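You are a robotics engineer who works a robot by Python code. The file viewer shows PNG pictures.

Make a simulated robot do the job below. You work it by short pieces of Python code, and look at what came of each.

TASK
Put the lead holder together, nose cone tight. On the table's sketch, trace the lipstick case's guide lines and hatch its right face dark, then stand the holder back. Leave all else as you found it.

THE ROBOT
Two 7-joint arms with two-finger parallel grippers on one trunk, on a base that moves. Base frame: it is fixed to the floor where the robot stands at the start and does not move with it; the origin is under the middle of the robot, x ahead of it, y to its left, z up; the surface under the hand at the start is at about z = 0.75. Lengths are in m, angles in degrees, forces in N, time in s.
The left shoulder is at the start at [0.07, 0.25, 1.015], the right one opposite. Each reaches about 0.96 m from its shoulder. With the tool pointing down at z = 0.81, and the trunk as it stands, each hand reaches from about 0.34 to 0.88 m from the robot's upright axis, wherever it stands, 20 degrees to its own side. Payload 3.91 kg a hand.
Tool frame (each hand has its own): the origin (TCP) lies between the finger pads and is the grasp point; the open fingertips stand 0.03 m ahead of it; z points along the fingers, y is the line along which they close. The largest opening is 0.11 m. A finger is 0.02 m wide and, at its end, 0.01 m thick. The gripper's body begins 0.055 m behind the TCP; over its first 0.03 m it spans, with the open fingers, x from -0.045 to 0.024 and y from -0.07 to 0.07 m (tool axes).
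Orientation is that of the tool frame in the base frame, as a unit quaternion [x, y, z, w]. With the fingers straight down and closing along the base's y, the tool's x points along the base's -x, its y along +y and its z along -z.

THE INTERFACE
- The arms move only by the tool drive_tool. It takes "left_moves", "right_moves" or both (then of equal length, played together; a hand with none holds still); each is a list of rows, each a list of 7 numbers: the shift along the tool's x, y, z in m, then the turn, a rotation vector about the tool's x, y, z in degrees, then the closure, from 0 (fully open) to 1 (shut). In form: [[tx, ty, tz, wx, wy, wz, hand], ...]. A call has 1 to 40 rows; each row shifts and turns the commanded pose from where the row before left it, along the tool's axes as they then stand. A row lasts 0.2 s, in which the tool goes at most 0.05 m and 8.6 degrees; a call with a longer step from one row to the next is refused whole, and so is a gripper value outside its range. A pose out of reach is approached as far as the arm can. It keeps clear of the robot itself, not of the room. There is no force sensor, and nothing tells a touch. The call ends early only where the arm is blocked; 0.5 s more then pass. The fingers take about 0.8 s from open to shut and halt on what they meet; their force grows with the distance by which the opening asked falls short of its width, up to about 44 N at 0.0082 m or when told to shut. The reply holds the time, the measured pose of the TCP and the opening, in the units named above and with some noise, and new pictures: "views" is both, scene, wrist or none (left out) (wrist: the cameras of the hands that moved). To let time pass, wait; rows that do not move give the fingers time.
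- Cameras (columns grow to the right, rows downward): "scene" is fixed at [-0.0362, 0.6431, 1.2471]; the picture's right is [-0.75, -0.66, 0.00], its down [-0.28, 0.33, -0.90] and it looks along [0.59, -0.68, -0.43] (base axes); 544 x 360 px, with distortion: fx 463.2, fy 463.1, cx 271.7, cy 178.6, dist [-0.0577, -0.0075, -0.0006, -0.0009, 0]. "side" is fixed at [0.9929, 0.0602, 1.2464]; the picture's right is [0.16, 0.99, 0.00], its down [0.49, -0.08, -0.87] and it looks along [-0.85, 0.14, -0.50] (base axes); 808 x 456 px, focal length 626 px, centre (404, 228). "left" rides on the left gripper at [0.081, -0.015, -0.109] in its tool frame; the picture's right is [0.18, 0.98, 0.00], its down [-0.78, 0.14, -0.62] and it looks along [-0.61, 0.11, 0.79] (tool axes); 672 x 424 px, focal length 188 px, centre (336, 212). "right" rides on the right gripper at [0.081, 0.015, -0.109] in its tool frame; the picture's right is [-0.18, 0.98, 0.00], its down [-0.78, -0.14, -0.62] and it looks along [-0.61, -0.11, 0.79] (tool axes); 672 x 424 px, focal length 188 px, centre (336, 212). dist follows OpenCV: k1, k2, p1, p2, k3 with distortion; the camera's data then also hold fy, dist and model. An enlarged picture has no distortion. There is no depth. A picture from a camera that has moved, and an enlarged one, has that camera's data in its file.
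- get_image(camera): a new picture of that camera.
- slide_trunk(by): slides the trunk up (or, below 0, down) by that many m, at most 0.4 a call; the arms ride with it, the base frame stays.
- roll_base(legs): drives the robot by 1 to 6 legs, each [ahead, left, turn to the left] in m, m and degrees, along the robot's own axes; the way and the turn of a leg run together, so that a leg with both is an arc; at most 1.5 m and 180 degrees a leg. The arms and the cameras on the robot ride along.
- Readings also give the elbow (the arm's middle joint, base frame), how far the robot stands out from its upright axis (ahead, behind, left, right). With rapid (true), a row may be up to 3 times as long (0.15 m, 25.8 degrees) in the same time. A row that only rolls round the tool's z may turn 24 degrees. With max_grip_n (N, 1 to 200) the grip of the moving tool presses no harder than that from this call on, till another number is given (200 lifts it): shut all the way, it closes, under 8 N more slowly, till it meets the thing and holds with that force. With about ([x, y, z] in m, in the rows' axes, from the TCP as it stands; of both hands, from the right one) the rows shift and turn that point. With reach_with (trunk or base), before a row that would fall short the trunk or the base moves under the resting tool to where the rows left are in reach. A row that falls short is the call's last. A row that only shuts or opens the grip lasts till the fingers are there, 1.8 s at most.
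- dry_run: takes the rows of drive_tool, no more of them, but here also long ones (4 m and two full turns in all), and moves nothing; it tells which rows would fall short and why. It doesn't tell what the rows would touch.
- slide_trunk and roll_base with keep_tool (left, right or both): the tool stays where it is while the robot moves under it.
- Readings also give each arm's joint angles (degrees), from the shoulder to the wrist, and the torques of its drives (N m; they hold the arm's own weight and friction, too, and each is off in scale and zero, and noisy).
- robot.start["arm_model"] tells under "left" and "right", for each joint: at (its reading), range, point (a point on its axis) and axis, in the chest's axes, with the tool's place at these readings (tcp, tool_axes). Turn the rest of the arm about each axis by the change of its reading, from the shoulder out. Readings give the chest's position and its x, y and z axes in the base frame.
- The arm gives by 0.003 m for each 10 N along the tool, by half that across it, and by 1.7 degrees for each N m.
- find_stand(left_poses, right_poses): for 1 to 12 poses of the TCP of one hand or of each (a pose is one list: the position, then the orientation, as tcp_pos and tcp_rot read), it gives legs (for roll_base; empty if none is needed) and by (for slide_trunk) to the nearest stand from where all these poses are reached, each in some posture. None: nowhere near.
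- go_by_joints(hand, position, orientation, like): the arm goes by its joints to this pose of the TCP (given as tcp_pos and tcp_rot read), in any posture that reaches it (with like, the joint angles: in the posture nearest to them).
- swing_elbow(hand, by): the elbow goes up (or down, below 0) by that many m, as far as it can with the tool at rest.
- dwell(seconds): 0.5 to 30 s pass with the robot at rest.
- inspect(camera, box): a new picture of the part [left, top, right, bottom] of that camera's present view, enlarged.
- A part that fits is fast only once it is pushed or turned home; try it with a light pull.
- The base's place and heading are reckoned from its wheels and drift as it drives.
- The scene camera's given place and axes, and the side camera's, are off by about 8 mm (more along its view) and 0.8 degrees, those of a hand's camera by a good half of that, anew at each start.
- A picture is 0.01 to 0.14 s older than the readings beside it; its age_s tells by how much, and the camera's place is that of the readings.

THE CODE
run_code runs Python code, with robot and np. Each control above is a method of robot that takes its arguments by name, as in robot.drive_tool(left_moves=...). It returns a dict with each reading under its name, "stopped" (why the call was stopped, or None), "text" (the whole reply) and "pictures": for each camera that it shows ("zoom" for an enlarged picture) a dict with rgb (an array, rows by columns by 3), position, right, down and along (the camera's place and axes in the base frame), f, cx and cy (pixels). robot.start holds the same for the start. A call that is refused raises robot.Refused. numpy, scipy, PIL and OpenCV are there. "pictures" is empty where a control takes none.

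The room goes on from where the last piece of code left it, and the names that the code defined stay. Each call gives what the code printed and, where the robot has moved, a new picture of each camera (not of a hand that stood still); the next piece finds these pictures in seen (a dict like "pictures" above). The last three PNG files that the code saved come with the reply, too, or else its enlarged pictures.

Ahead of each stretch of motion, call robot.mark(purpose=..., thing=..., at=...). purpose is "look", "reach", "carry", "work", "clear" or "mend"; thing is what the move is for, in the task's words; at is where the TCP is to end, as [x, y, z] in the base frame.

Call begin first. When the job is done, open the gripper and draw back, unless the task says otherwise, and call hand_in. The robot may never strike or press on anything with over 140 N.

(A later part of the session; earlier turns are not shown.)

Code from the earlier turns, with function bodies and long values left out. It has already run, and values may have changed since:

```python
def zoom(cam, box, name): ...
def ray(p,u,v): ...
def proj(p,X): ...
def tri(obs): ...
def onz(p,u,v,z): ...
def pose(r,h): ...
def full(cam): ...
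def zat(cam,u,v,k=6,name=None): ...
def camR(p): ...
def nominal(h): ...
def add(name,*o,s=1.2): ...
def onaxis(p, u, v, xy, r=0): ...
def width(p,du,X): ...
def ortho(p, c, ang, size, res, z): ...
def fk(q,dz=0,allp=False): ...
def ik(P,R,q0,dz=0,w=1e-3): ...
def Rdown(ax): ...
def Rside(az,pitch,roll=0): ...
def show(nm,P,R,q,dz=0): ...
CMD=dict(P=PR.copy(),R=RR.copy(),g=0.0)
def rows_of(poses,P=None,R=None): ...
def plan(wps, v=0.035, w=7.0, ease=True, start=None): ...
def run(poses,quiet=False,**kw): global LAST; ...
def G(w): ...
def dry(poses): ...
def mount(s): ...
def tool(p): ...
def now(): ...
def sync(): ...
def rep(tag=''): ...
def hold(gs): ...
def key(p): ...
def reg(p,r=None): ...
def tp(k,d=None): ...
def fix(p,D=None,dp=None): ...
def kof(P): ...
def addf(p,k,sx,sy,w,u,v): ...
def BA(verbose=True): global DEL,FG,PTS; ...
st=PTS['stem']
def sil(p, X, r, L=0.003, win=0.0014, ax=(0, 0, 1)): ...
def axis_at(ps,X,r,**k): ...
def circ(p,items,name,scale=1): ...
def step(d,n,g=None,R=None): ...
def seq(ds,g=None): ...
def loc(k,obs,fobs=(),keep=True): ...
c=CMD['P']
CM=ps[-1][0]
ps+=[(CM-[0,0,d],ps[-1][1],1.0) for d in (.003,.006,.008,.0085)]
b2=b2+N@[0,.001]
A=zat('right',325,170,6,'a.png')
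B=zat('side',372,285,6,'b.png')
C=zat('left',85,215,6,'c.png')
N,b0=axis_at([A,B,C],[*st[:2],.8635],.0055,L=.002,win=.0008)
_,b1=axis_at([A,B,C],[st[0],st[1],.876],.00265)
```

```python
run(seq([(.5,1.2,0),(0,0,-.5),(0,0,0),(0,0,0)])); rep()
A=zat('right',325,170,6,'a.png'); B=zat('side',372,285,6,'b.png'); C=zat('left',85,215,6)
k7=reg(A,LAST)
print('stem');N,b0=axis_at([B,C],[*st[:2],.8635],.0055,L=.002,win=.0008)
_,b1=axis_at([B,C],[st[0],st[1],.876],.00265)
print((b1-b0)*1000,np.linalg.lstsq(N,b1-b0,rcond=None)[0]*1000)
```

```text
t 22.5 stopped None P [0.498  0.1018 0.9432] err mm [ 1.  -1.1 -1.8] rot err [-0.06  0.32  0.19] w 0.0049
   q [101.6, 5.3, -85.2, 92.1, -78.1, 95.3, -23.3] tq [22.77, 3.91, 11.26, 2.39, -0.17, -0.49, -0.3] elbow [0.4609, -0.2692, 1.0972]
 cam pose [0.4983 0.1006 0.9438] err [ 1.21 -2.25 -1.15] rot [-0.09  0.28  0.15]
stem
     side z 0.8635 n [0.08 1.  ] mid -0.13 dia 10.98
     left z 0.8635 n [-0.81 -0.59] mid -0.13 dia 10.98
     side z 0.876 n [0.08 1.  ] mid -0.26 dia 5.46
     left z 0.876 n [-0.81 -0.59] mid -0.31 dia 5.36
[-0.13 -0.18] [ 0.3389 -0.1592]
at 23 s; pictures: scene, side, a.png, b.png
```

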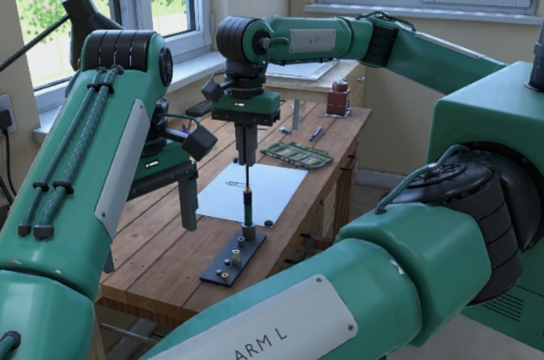

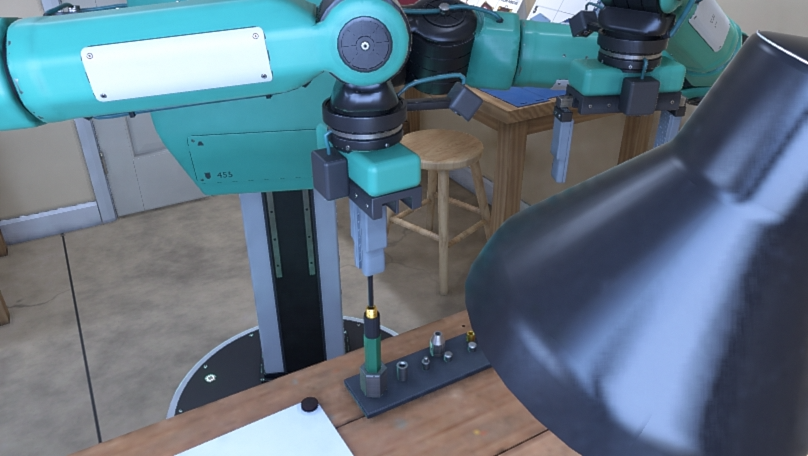

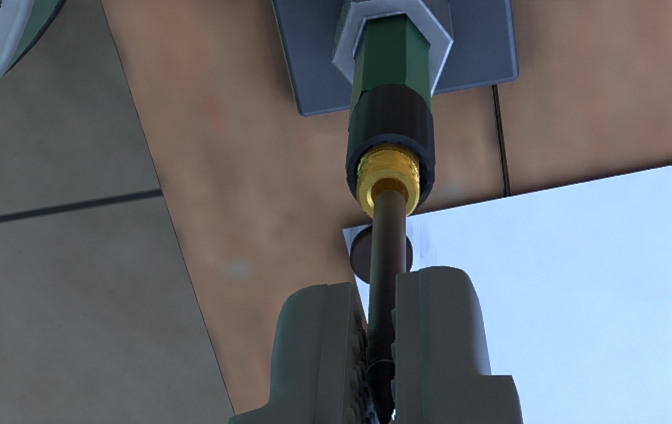

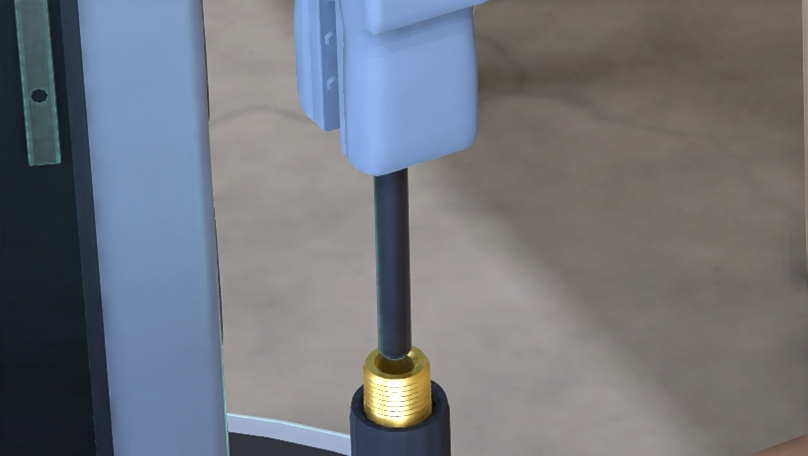

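```python
run(seq([(-.2,.15,-.7),(0,0,-1),(0,0,-1),(0,0,-1),(0,0,-1.3),(0,0,-1.5)])); rep()
A=zat('right',325,170,6,'a.png'); B=zat('side',372,285,6,'b.png')
```

```text
t 24.1 stopped None P [0.4987 0.104  0.9382] err mm [ 1.9  1.  -0.3] rot err [-0.12  0.22  0.19] w 0.0049
   q [101.2, 5.1, -85.6, 92.0, -78.5, 94.9, -23.3] tq [22.43, 3.9, 11.29, 2.57, -0.19, -0.56, -0.33] elbow [0.4623, -0.2655, 1.0972]
 cam pose [0.498  0.1031 0.9384] err [ 1.14  0.12 -0.11] rot [-0.17  0.23  0.1 ]
at 24 s; pictures: scene, right, side, a.png, b.png
```

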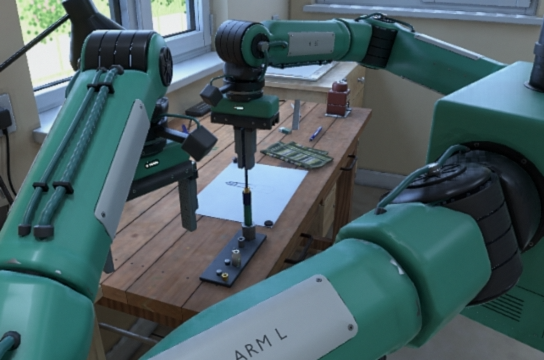

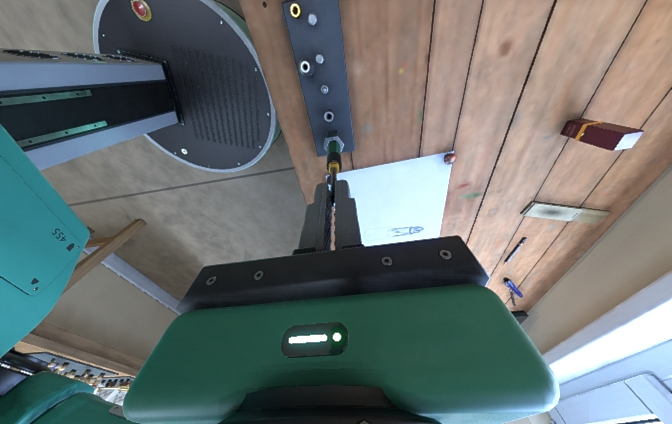

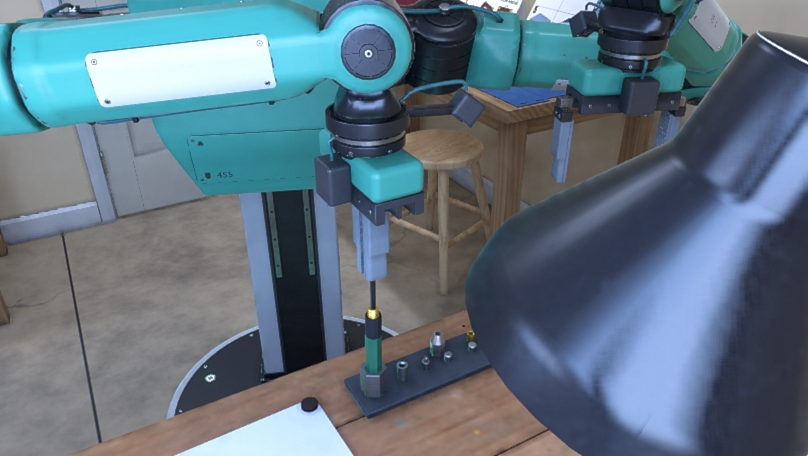

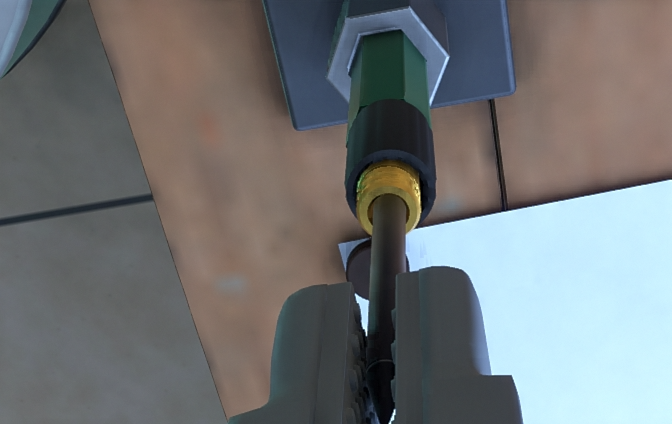

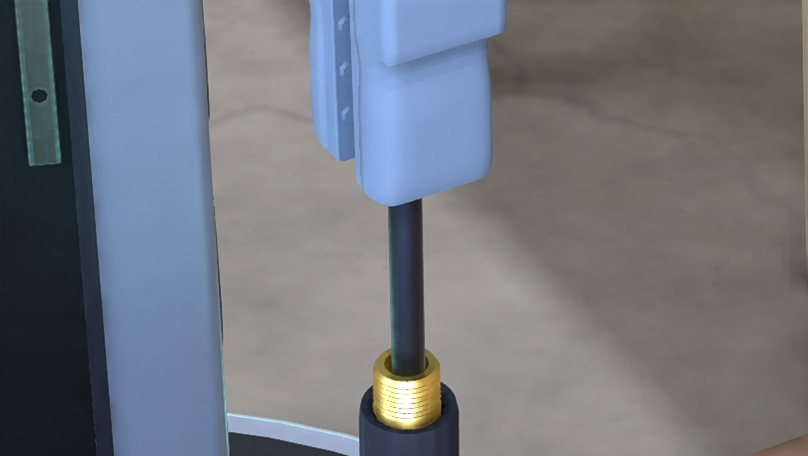

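```python
run(seq([(-.5,-1.3,-1),(0,0,-2.5),(0,0,-4),(0,0,-4.5),(0,0,-4),(0,0,-3),(0,0,-2)])); rep()
A=zat('right',325,170,6,'a.png'); B=zat('side',372,295,6,'b.png')
```

```text
t 25.8 stopped None P [0.4964 0.1019 0.9169] err mm [ 0.1  0.2 -0.6] rot err [-0.06  0.32  0.19] w 0.0049
   q [99.5, 5.6, -86.9, 93.4, -80.1, 93.3, -22.7] tq [22.8, 2.88, 11.31, 2.7, -0.22, -0.5, -0.31] elbow [0.4632, -0.2684, 1.0842]
 cam pose [0.4968 0.1004 0.9165] err [ 0.48 -1.33 -1.03] rot [-0.1   0.31  0.16]
at 26 s; pictures: scene, right, side, a.png, b.png
```

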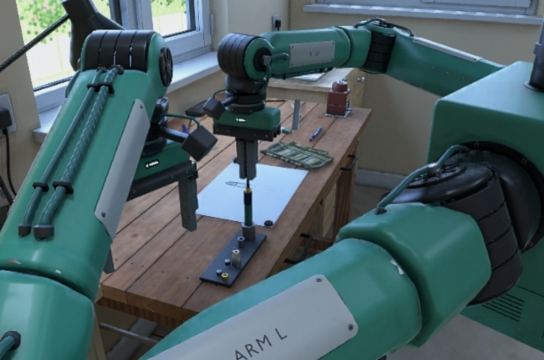

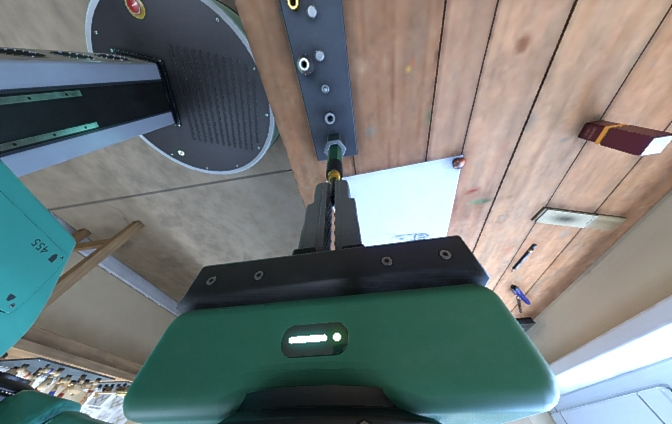

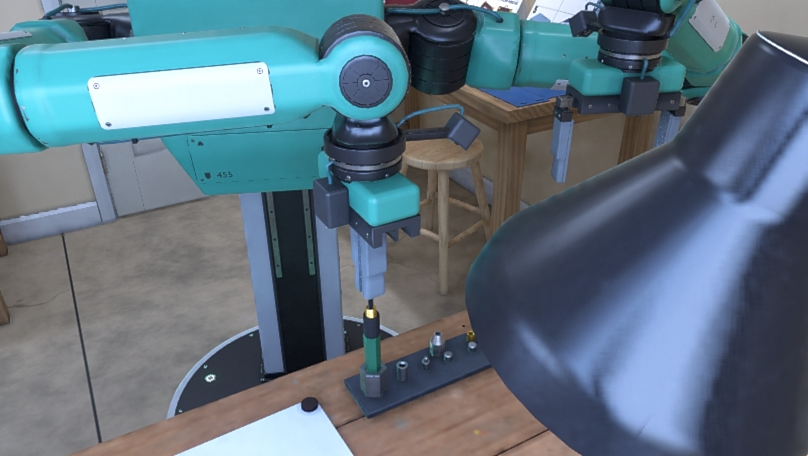

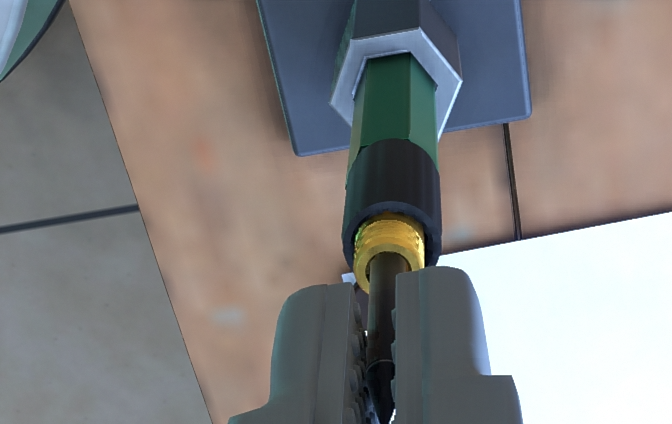

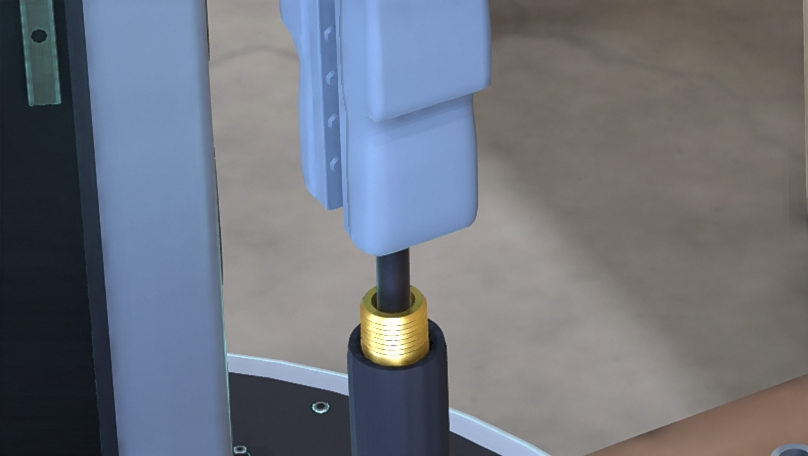

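```python
for i in range(6):
    r=run(seq([((.2,.3,-1.2) if i==0 else (0,0,-1.2)),(0,0,-1.2)]))
    tq=r['right_joint torques']
    if (22.75-tq[0])/.43+(11.3-tq[2])/.31>4: break
rep()
A=zat('right',325,170,6,'a.png'); B=zat('side',372,295,6,'b.png')
```

```text
t 26.5 stopped None P [0.497  0.1018 0.913 ] err mm [ 0.5 -0.2 -2.1] rot err [-0.06  0.32  0.19] w 0.0049
   q [99.4, 5.5, -87.1, 93.4, -80.3, 93.2, -22.7] tq [22.64, 2.76, 11.27, 2.53, -0.23, -0.55, -0.3] elbow [0.465, -0.2704, 1.0816]
t 27.0 stopped None P [0.4965 0.1012 0.9143] err mm [-0.  -0.8  1.6] rot err [0.04 0.25 0.19] w 0.0049
   q [99.3, 5.7, -87.1, 93.5, -80.4, 93.0, -22.8] tq [20.73, 3.38, 9.98, 3.09, -0.27, -0.44, -0.34] elbow [0.4658, -0.2667, 1.0818]
 cam pose [0.4972 0.0996 0.9135] err [ 0.63 -2.43  0.82] rot [ 0.08  0.26 -0.01]
at 27 s; pictures: scene, side, a.png, b.png
```

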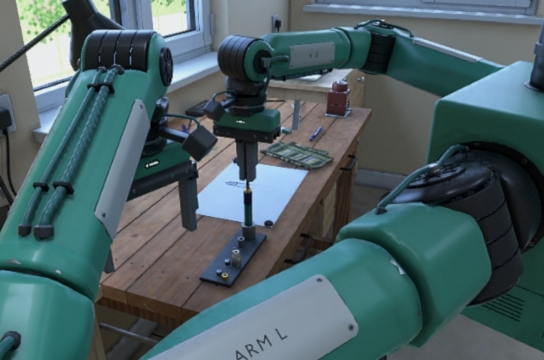

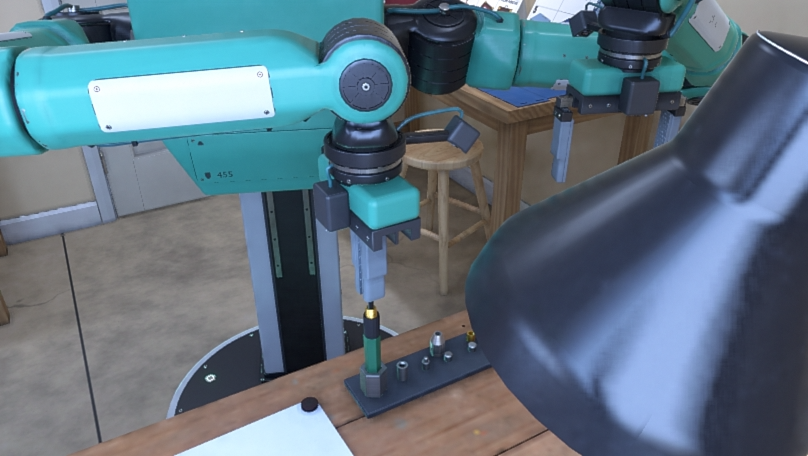

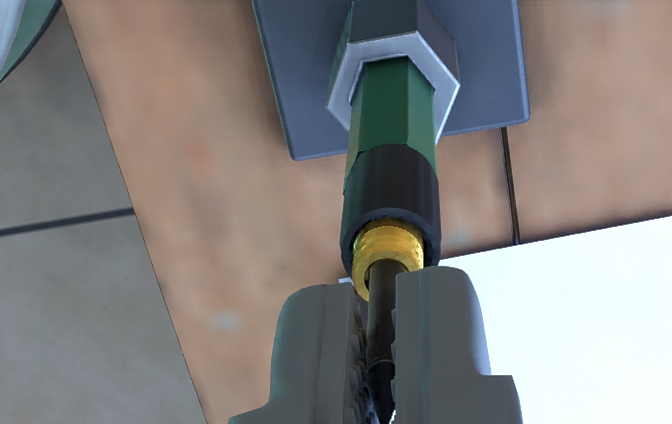

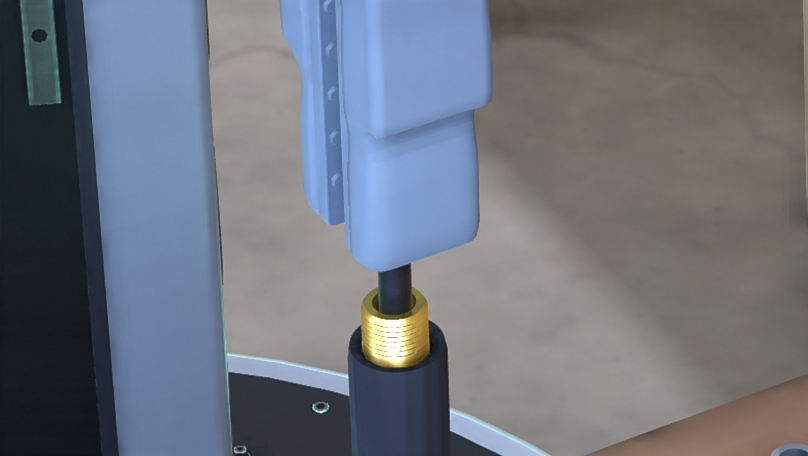

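```python
k=PTS['collet']
robot.mark(purpose='clear',thing="lead holder's lead",at=[.487,.13,.92])
run(seq([(0,0,.8,G(.008)),(0,0,.8,G(.016)),(0,0,.5,G(.021))]),quiet=True)
tgt=np.array([k[0],k[1],.7965])+.0015*Rdown(172)[:,0]-[.0005,0,0]
robot.mark(purpose='reach',thing="lead holder's collet",at=list(tgt))
ps=plan([([.486,.132,.918],Rdown(111),None),([.455,.195,.895],Rdown(148),None),([tgt[0]+.001,tgt[1]-.002,.84],Rdown(172),None),([tgt[0],tgt[1],.812],None,None)],v=.03,w=7.5)
ps+=[(np.array([tgt[0],tgt[1],z]),Rdown(172),G(.021)) for z in (.805,.8,.7975,.7965)]
dry(ps)
run(ps); rep()
A=zat('right',325,185,6,'a.png'); B=zat('side',450,345,6,'b.png'); C=zat('scene',225,262,6,'c.png')
```

```text
every row is in reach
t 32.0 stopped None P [0.4332 0.2241 0.7958] err mm [ 0.8 -0.3 -0.7] rot err [-0.1   0.24  0.43] w 0.0202
   q [89.6, -12.0, -93.7, 85.2, -90.1, 86.2, -75.3] tq [21.0, 1.37, 11.26, 3.83, -0.19, -0.52, -0.28] elbow [0.4578, -0.1462, 1.0126]
 cam pose [0.433  0.2228 0.7957] err [ 0.56 -1.58 -0.79] rot [-0.06  0.16  0.5 ]
at 32 s; pictures: scene, right, side, a.png, b.png, c.png
```

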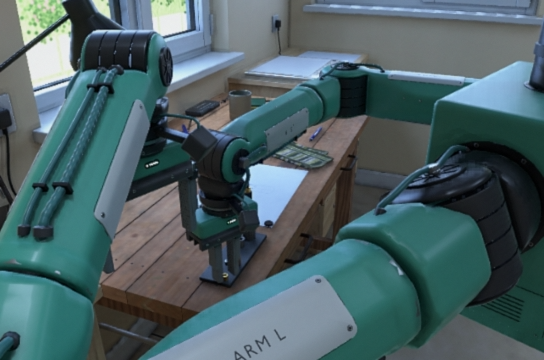

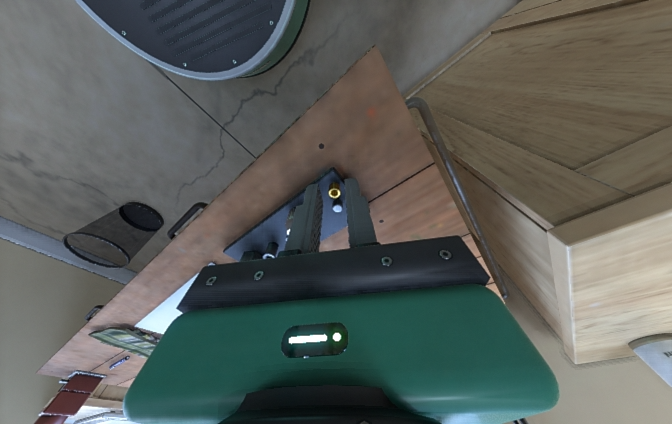

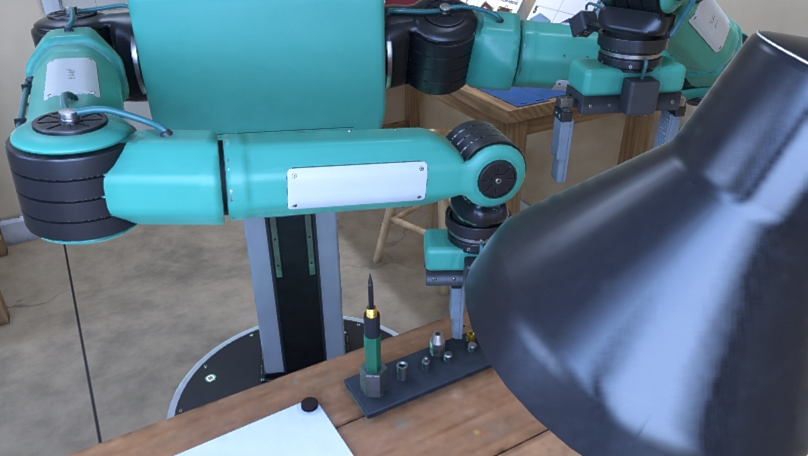

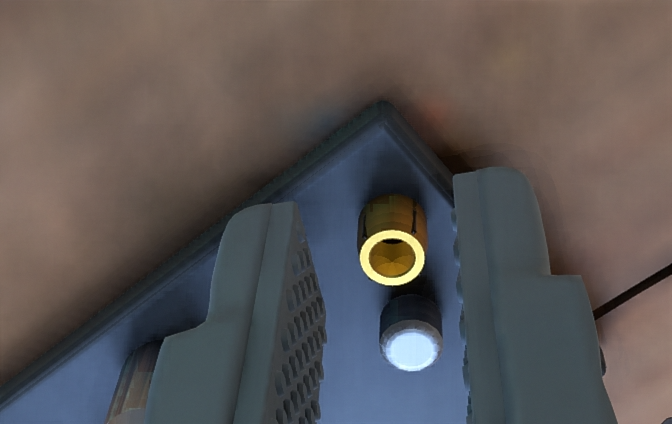

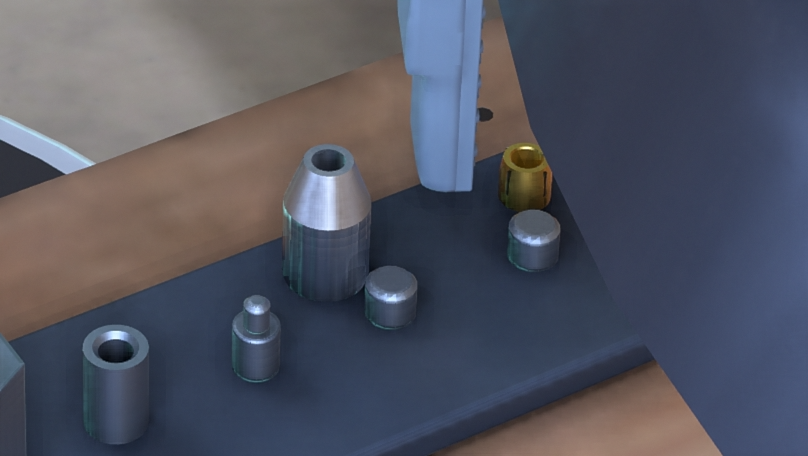

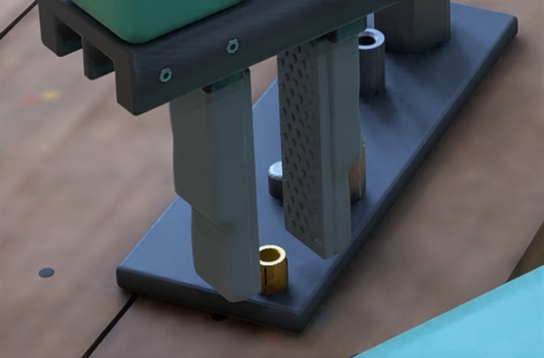

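```python
k8=reg(A,LAST)
P,R=loc(k8,[('collet',A,392.5,258),('peg3',A,410.5,351)],[(B,-1,-1,.0202,472,191),(C,1,-1,.0202,325,258),(C,-1,-1,.0202,284,230),(C,1,1,.0202,260,292)])
print('collet top in tool',R.T@(PTS['collet']-P),'peg',R.T@(PTS['peg3']-P))
```

```text
res [-0.6  1.3  1.1 -1.4  0.1  0.6 -0.6  1.1  0.2 -0.4  0.6 -0.2  0.3  0.9  0.7  0.1  0.2  0.2]
true [0.4332 0.2239 0.7961] minus cmd [ 0.79 -0.47 -0.4 ] rot [-0.07  0.22  0.5 ]
collet top in tool [-0.0012  0.0005  0.0283] peg [-0.0188  0.0003  0.03  ]
at 32 s; pictures: none, as the robot has not moved
```

```python
run(seq([(0,.4,-2),(0,0,-2),(0,0,-1)])); rep()
A=zat('right',325,185,6,'a.png'); B=zat('side',450,345,6,'b.png'); C=zat('scene',225,262,6,'c.png')
```

```text
t 32.7 stopped None P [0.4327 0.2235 0.7909] err mm [ 0.3 -1.3 -0.6] rot err [-0.1   0.24  0.43] w 0.0202
   q [89.3, -12.1, -94.1, 85.0, -90.3, 85.9, -75.3] tq [21.23, 1.23, 11.42, 3.82, -0.24, -0.53, -0.32] elbow [0.4563, -0.1458, 1.0105]
 cam pose [0.4333 0.2242 0.7911] err [ 0.88 -0.55 -0.41] rot [-0.17  0.13  0.46]
at 33 s; pictures: scene, right, side, a.png, b.png, c.png
```

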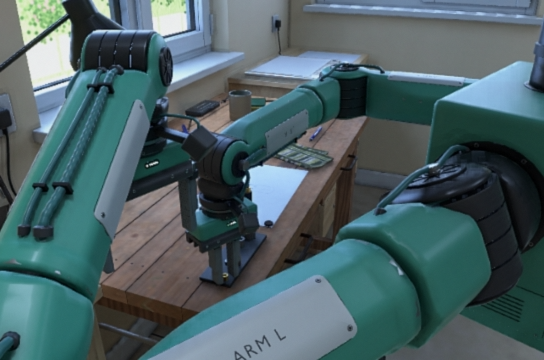

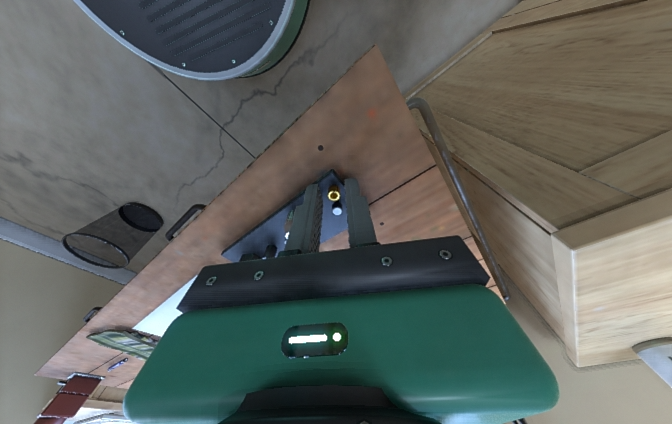

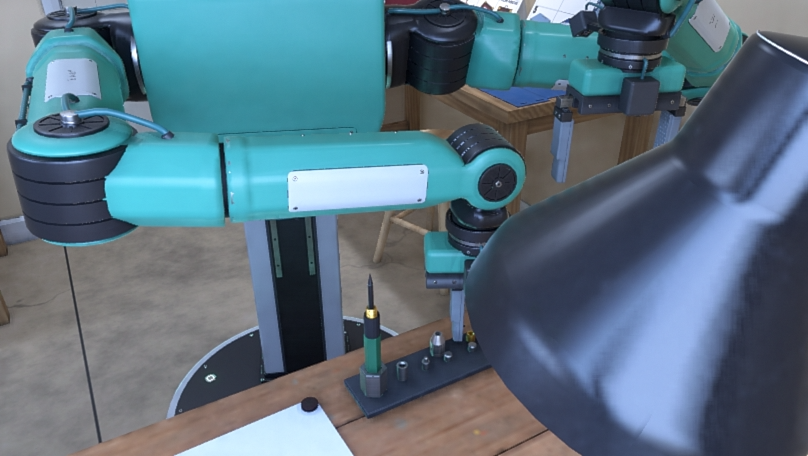

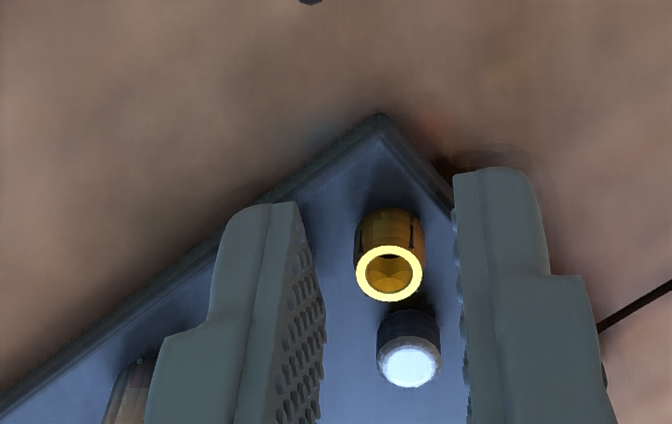

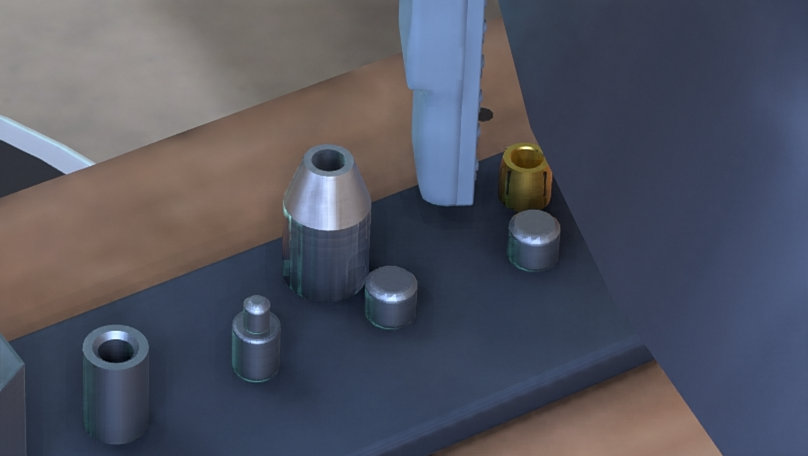

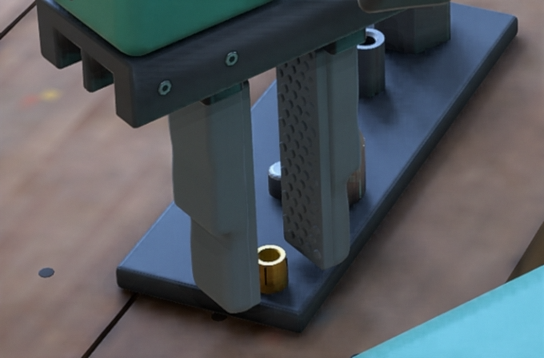

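```python
k9=reg(A,LAST)
P,R=loc(k9,[('collet',A,389,273.5),('peg3',A,408,367)],[(B,-1,-1,.0202,473.5,205.5),(C,1,-1,.0202,324,269),(C,-1,-1,.0202,283,241),(C,1,1,.0202,260,303)])
e=R.T@(PTS['collet']-P);print('collet top in tool',e)
Pn=CMD['P']+CMD['R']@np.array([0,e[1],.0011])
run([(Pn,CMD['R'],G(.017)),(Pn,CMD['R'],G(.0135)),(Pn,CMD['R'],G(.010)),(Pn,CMD['R'],1.0),(Pn,CMD['R'],1.0)],max_grip_n=12); rep()
A=zat('right',325,185,6,'a.png'); B=zat('side',450,345,6,'b.png')
```

```text
res [-0.4  1.3  1.  -1.4 -0.   1.2 -0.5  1.5  0.4 -0.1  0.2  0.3  0.6  1.   2.3  0.1  0.1  0.3]
true [0.4333 0.2244 0.7921] minus cmd [ 0.85 -0.41  0.63] rot [-0.13  0.2   0.48]
collet top in tool [-0.0012  0.      0.0244]
t 34.4 stopped None P [0.4318 0.2244 0.7903] err mm [-0.6 -0.4 -0.1] rot err [ 0.11 -0.01  0.55] w 0.0095
   q [89.2, -12.0, -94.2, 85.3, -90.6, 85.7, -75.1] tq [20.99, 1.26, 11.3, 4.13, -0.16, -0.48, -0.3] elbow [0.4562, -0.1473, 1.0054]
 cam pose [0.4327 0.2254 0.7902] err [ 0.28  0.66 -0.23] rot [0.02 0.09 0.51]
at 34 s; pictures: scene, right, side, a.png, b.png
```

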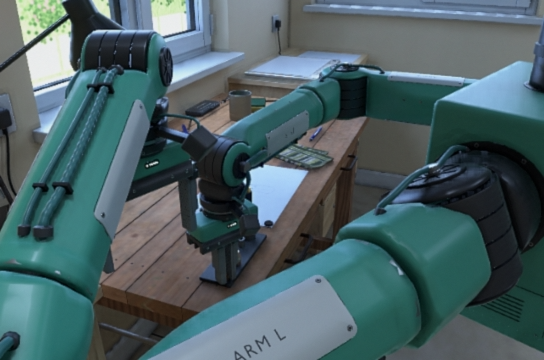

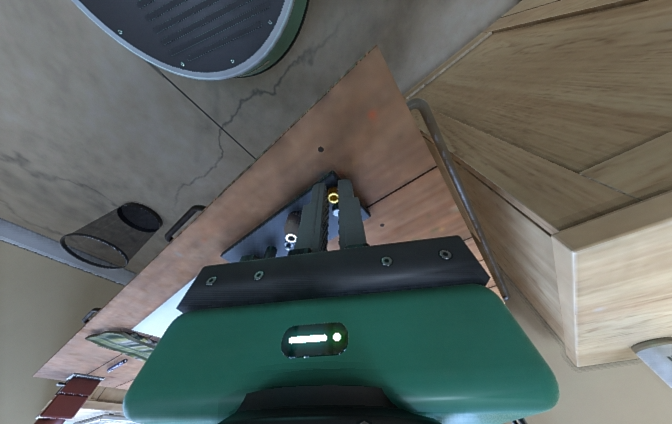

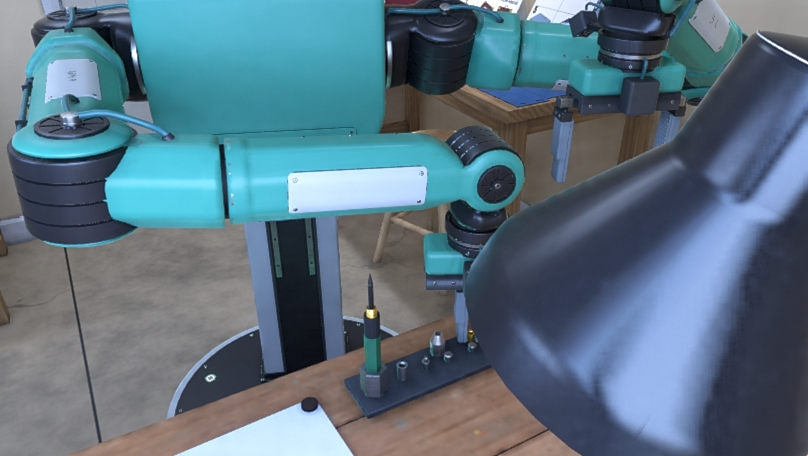

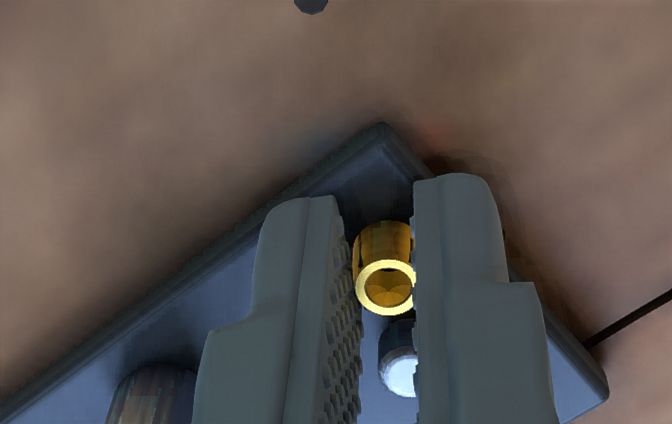

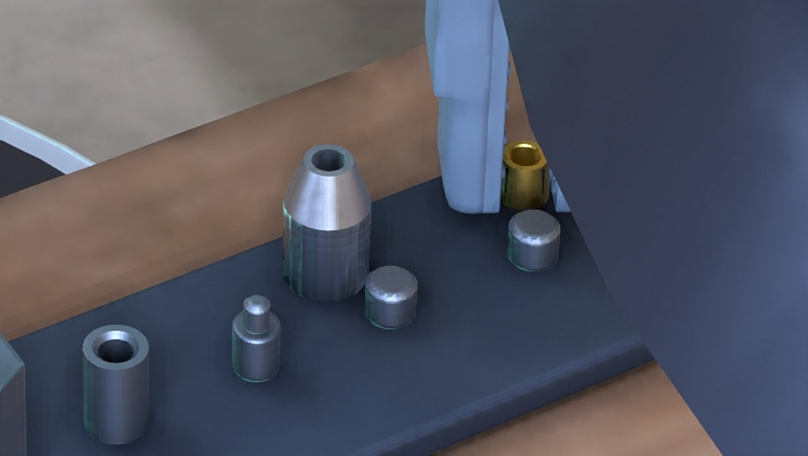

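```python
robot.mark(purpose='carry',thing="lead holder's collet",at=[st[0]-.002,st[1],.899])
c=CMD['P'];tx,ty=st[0]-.0022-.0006,st[1]+.0003+.0003
ps=plan([([c[0],c[1],.82],None,None),([c[0]+.018,c[1]-.03,.92],None,None),([tx-.008,ty+.016,.956],None,None),([tx,ty,.954],None,None)],v=.032)
ps+=[(np.array([tx,ty,z]),ps[-1][1],1.0) for z in (.950,.947,.946)]
run(ps); rep()
A=zat('right',325,180,6,'a.png'); B=zat('side',372,275,6,'b.png'); C=zat('left',75,222,6,'c.png')
```

```text
t 37.4 stopped None P [0.4948 0.1027 0.9452] err mm [ 0.2 -0.2 -0.8] rot err [ 0.11 -0.01  0.55] w 0.0095
   q [99.3, 5.1, -82.4, 92.8, -80.5, 97.7, -83.7] tq [22.44, 3.49, 11.28, 2.67, -0.17, -0.52, -0.28] elbow [0.4641, -0.2623, 1.0808]
 cam pose [0.495  0.1016 0.9448] err [ 0.35 -1.28 -1.22] rot [ 0.06 -0.    0.48]
at 37 s; pictures: scene, right, side, a.png, b.png, c.png
```

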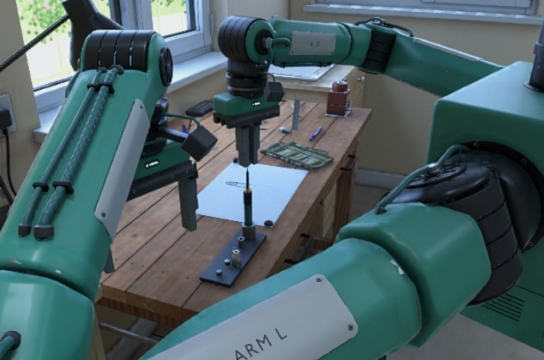

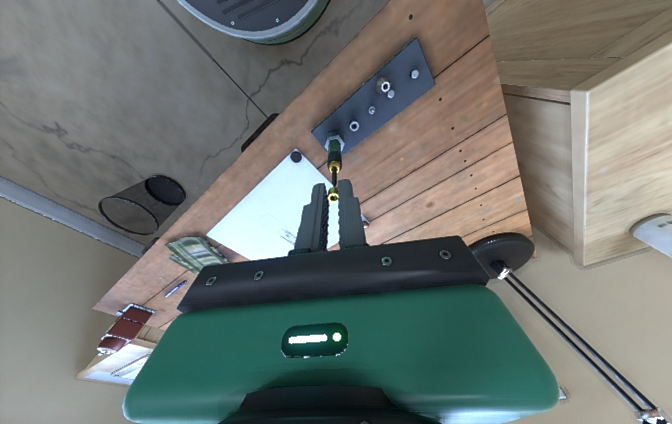

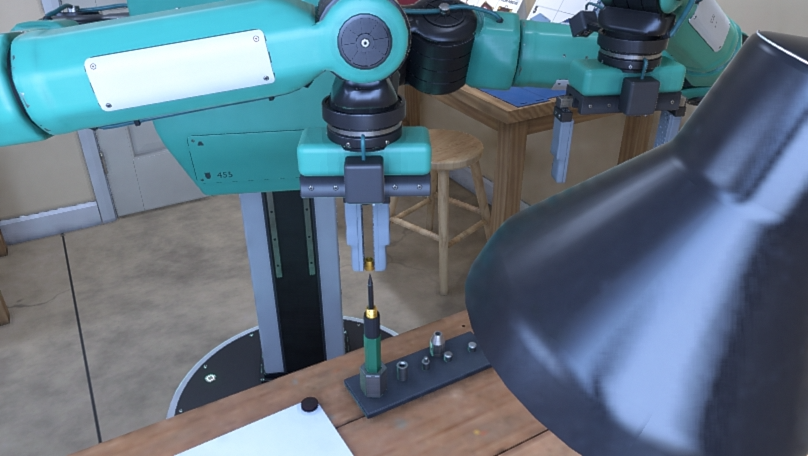

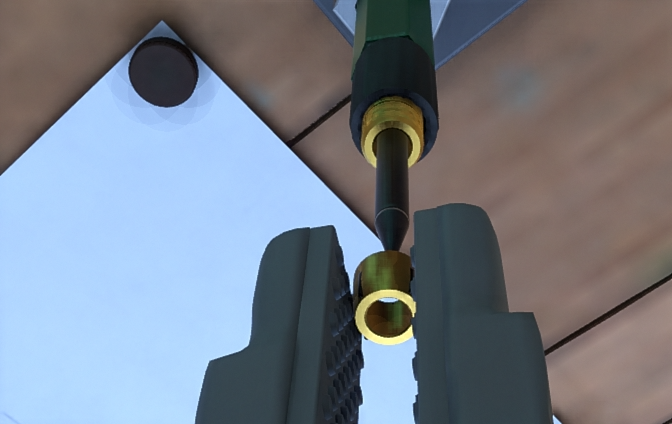

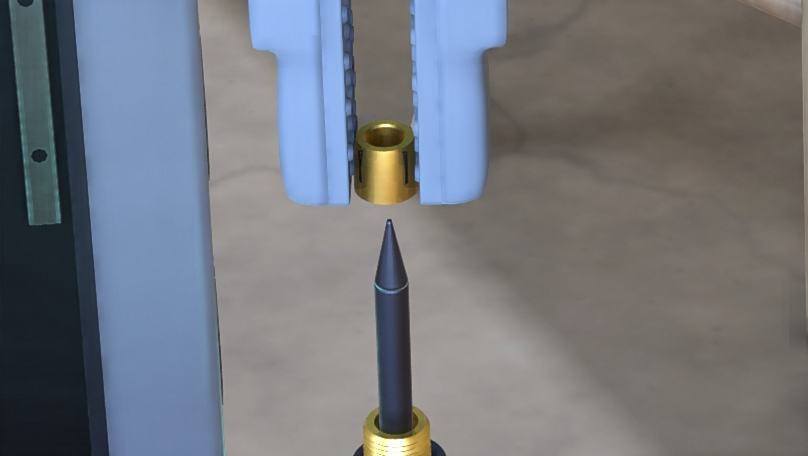

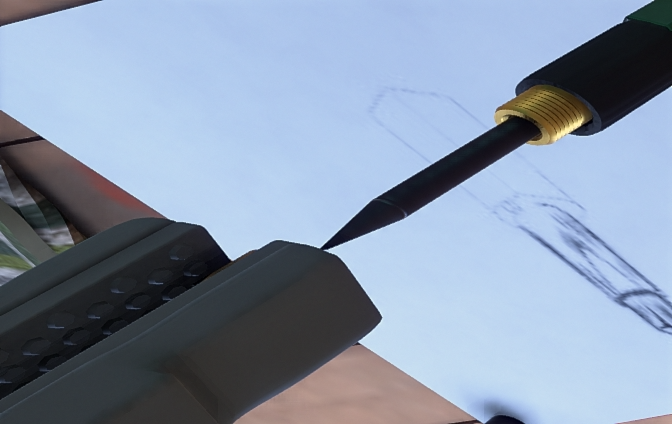

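```python
k10=reg(A,LAST)
P,R=loc(k10,[('pA',A,162,20),('pk1L',A,288,145)],[(B,-1,-1,.0095,349,204.5),(B,-1,1,.0095,421,204.5)])
ct,e=tri([(fix(A),387,317),(fix(B),384.5,135)]);print('collet top',ct,e,R.T@(ct-P))
lt,e=tri([(fix(B),389,219),(fix(C),321,249)]);print('lead tip',lt,e)
s2,e=tri([(fix(A),392.5,144),(fix(B),396.5,423),(fix(C),519.5,125.5)]);print('stem',s2,e)
print(proj(fix(A),lt),proj(fix(A),lt-[0,0,.0123]))
```

```text
res [-1.3 -0.2  2.7 -0.2  0.8  0.   0.3 -0.5  0.4  0.1 -0.8  1.3  0.   0.5]
true [0.4951 0.1022 0.9446] minus cmd [ 0.43 -0.69 -1.4 ] rot [ 0.25 -0.01  0.58]
collet top [0.4967 0.1018 0.9225] [0.0, 0.0] [-0.0017 -0.0002  0.0221]
lead tip [0.4979 0.1018 0.9076] [0.0003, 0.0003]
stem [0.4973 0.1021 0.8671] [0.0007, 0.0006, 0.0009]
[389.6028 267.9627] [389.6506 227.7365]
at 37 s; pictures: none, as the robot has not moved
```

```python
run(seq([(.9,.2,-2),(0,0,-4),(0,0,-4),(0,0,-3),(0,0,-3),(0,0,-2.5),(0,0,-2.5),(0,0,-3)])); rep()
A=zat('right',325,185,6,'a.png'); B=zat('side',372,290,6,'b.png')
```

```text
t 39.3 stopped None P [0.497  0.1013 0.9217] err mm [ 1.5 -1.8 -0.3] rot err [0.   0.   0.55] w 0.0095
   q [97.6, 5.3, -83.9, 93.4, -82.2, 96.2, -83.6] tq [22.82, 2.43, 11.34, 2.65, -0.2, -0.53, -0.33] elbow [0.4663, -0.2666, 1.0693]
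 cam pose [0.4959 0.1019 0.9221] err [ 0.32 -1.18  0.13] rot [0.08 0.02 0.53]
at 39 s; pictures: scene, right, side, a.png, b.png
```

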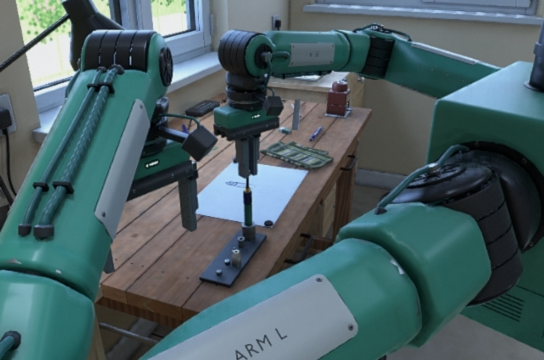

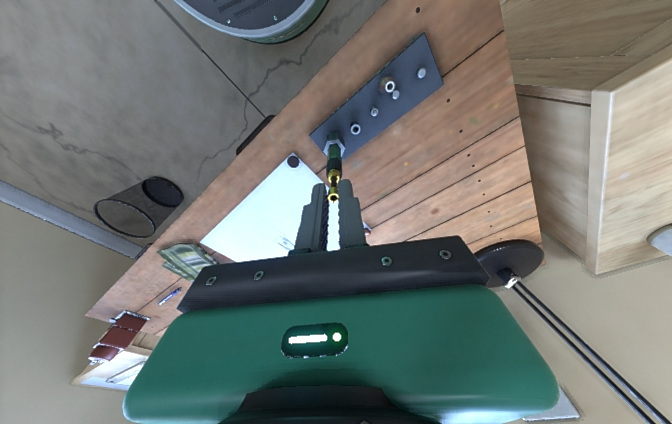

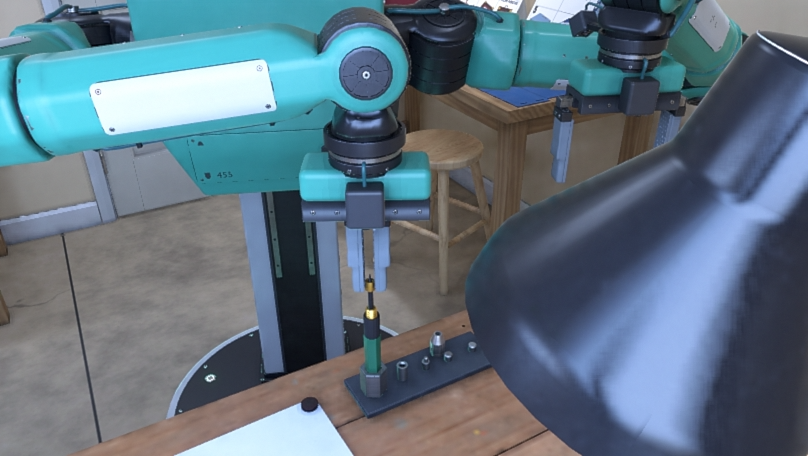

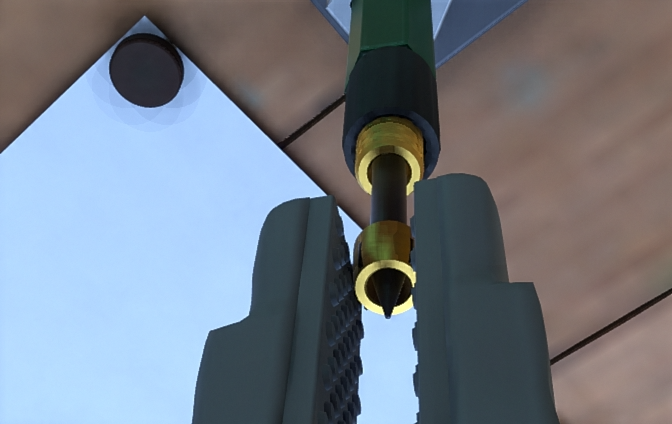

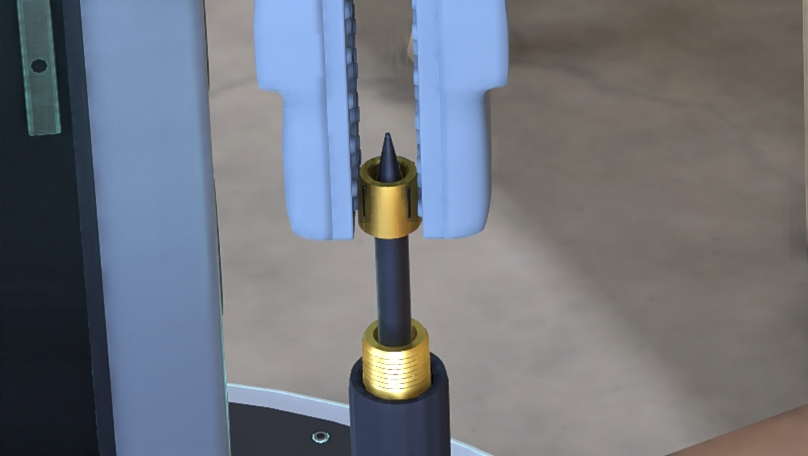

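```python
run(seq([(0,.2,-4),(0,0,-6),(0,0,-5),(0,0,-4),(0,0,-2.5),(0,0,-1.5)])); rep()
A=zat('right',325,195,6,'a.png'); B=zat('side',372,295,6,'b.png')
```

```text
t 41.0 stopped None P [0.4962 0.1011 0.898 ] err mm [ 0.7 -2.2 -1. ] rot err [ 0.11 -0.01  0.55] w 0.0095
   q [95.8, 5.6, -85.3, 94.5, -84.0, 94.6, -83.2] tq [22.48, 3.11, 11.0, 3.23, -0.19, -0.52, -0.32] elbow [0.4679, -0.2697, 1.0576]
 cam pose [0.495  0.1008 0.8993] err [-0.59 -2.45  0.31] rot [-0.01 -0.08  0.52]
at 41 s; pictures: scene, right, side, a.png, b.png
```

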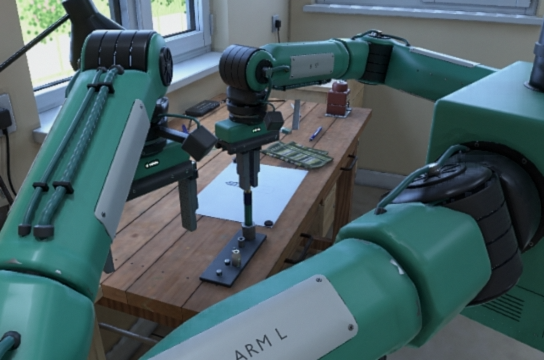

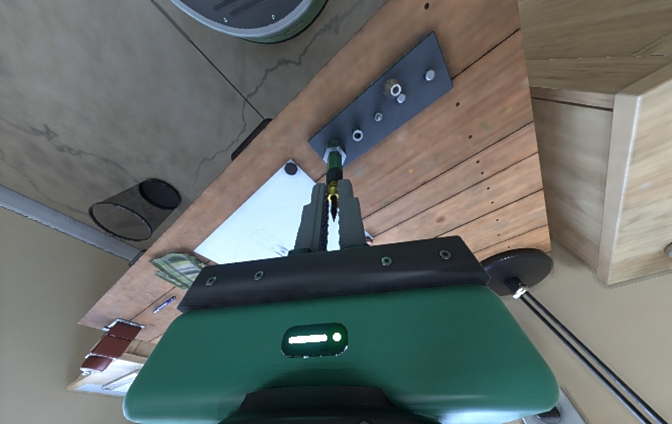

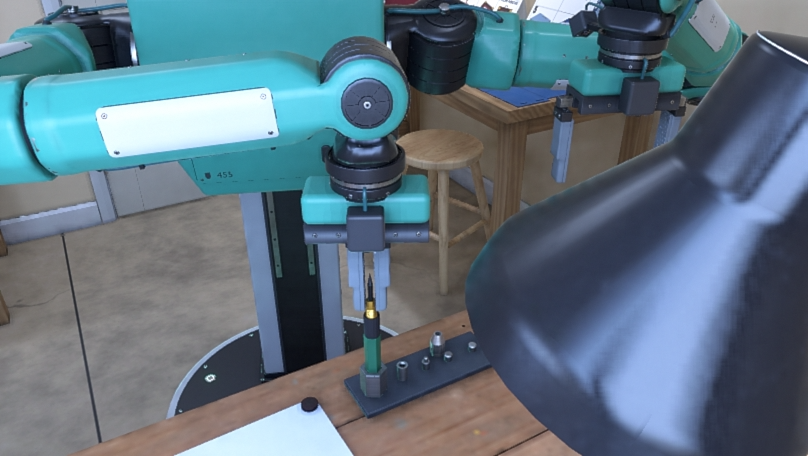

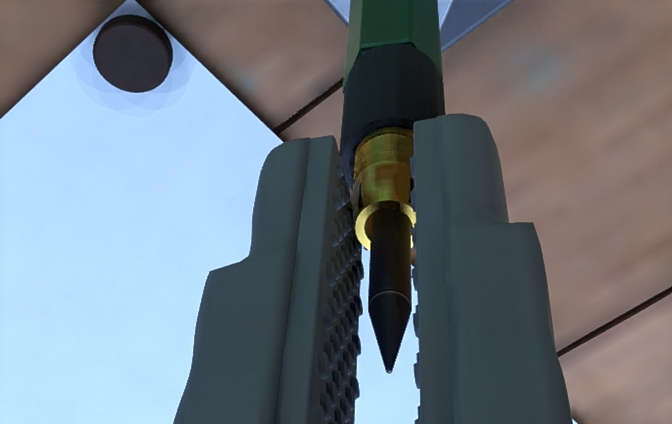

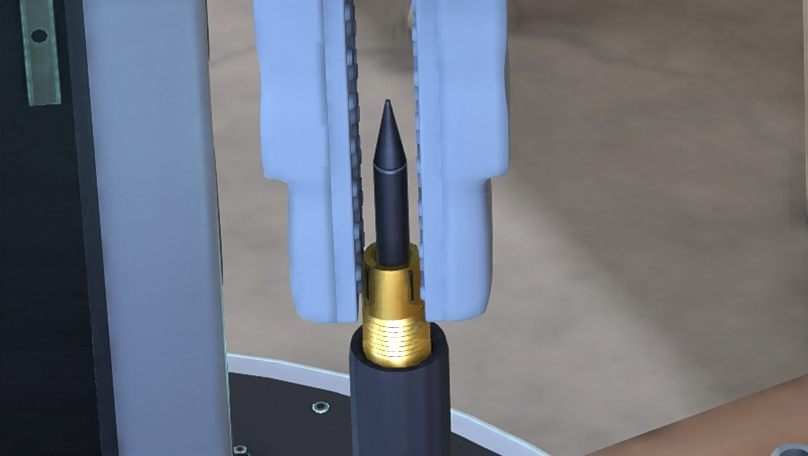

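```python
cn=PTS['cone']
robot.mark(purpose='clear',thing="lead holder's collet",at=[.472,.108,.915])
run(seq([(0,.5,0,G(.014)),(0,.5,.5,G(.021)),(0,0,2,G(.025))]),quiet=True)
tgt=np.array([cn[0]-.0005,cn[1]+.0005,.8005])
robot.mark(purpose='reach',thing='nose cone',at=list(tgt))
ps=plan([([.470,.109,.915],Rdown(172),None),([.452,.150,.905],Rdown(183),None),([tgt[0],tgt[1]-.001,.865],Rdown(195),G(.026)),([tgt[0],tgt[1],.818],None,None)],v=.026)
ps+=[(np.array([tgt[0],tgt[1],z]),Rdown(195),G(.026)) for z in (.810,.804,.8015,.8005)]
run(ps); rep()
A=zat('right',325,190,6,'a.png'); B=zat('side',430,345,6,'b.png'); C=zat('scene',230,255,6,'c.png')
```

```text
t 45.1 stopped None P [0.4505 0.1802 0.8001] err mm [-0.  -1.  -0.4] rot err [0.34 0.04 0.4 ] w 0.0255
   q [88.6, -5.4, -92.0, 90.4, -91.6, 87.8, -99.5] tq [21.65, 1.06, 11.33, 4.05, -0.19, -0.51, -0.27] elbow [0.4639, -0.1929, 1.0032]
 cam pose [0.4505 0.181  0.8007] err [ 0.04 -0.2   0.21] rot [0.25 0.23 0.32]
at 45 s; pictures: scene, right, side, a.png, b.png, c.png
```

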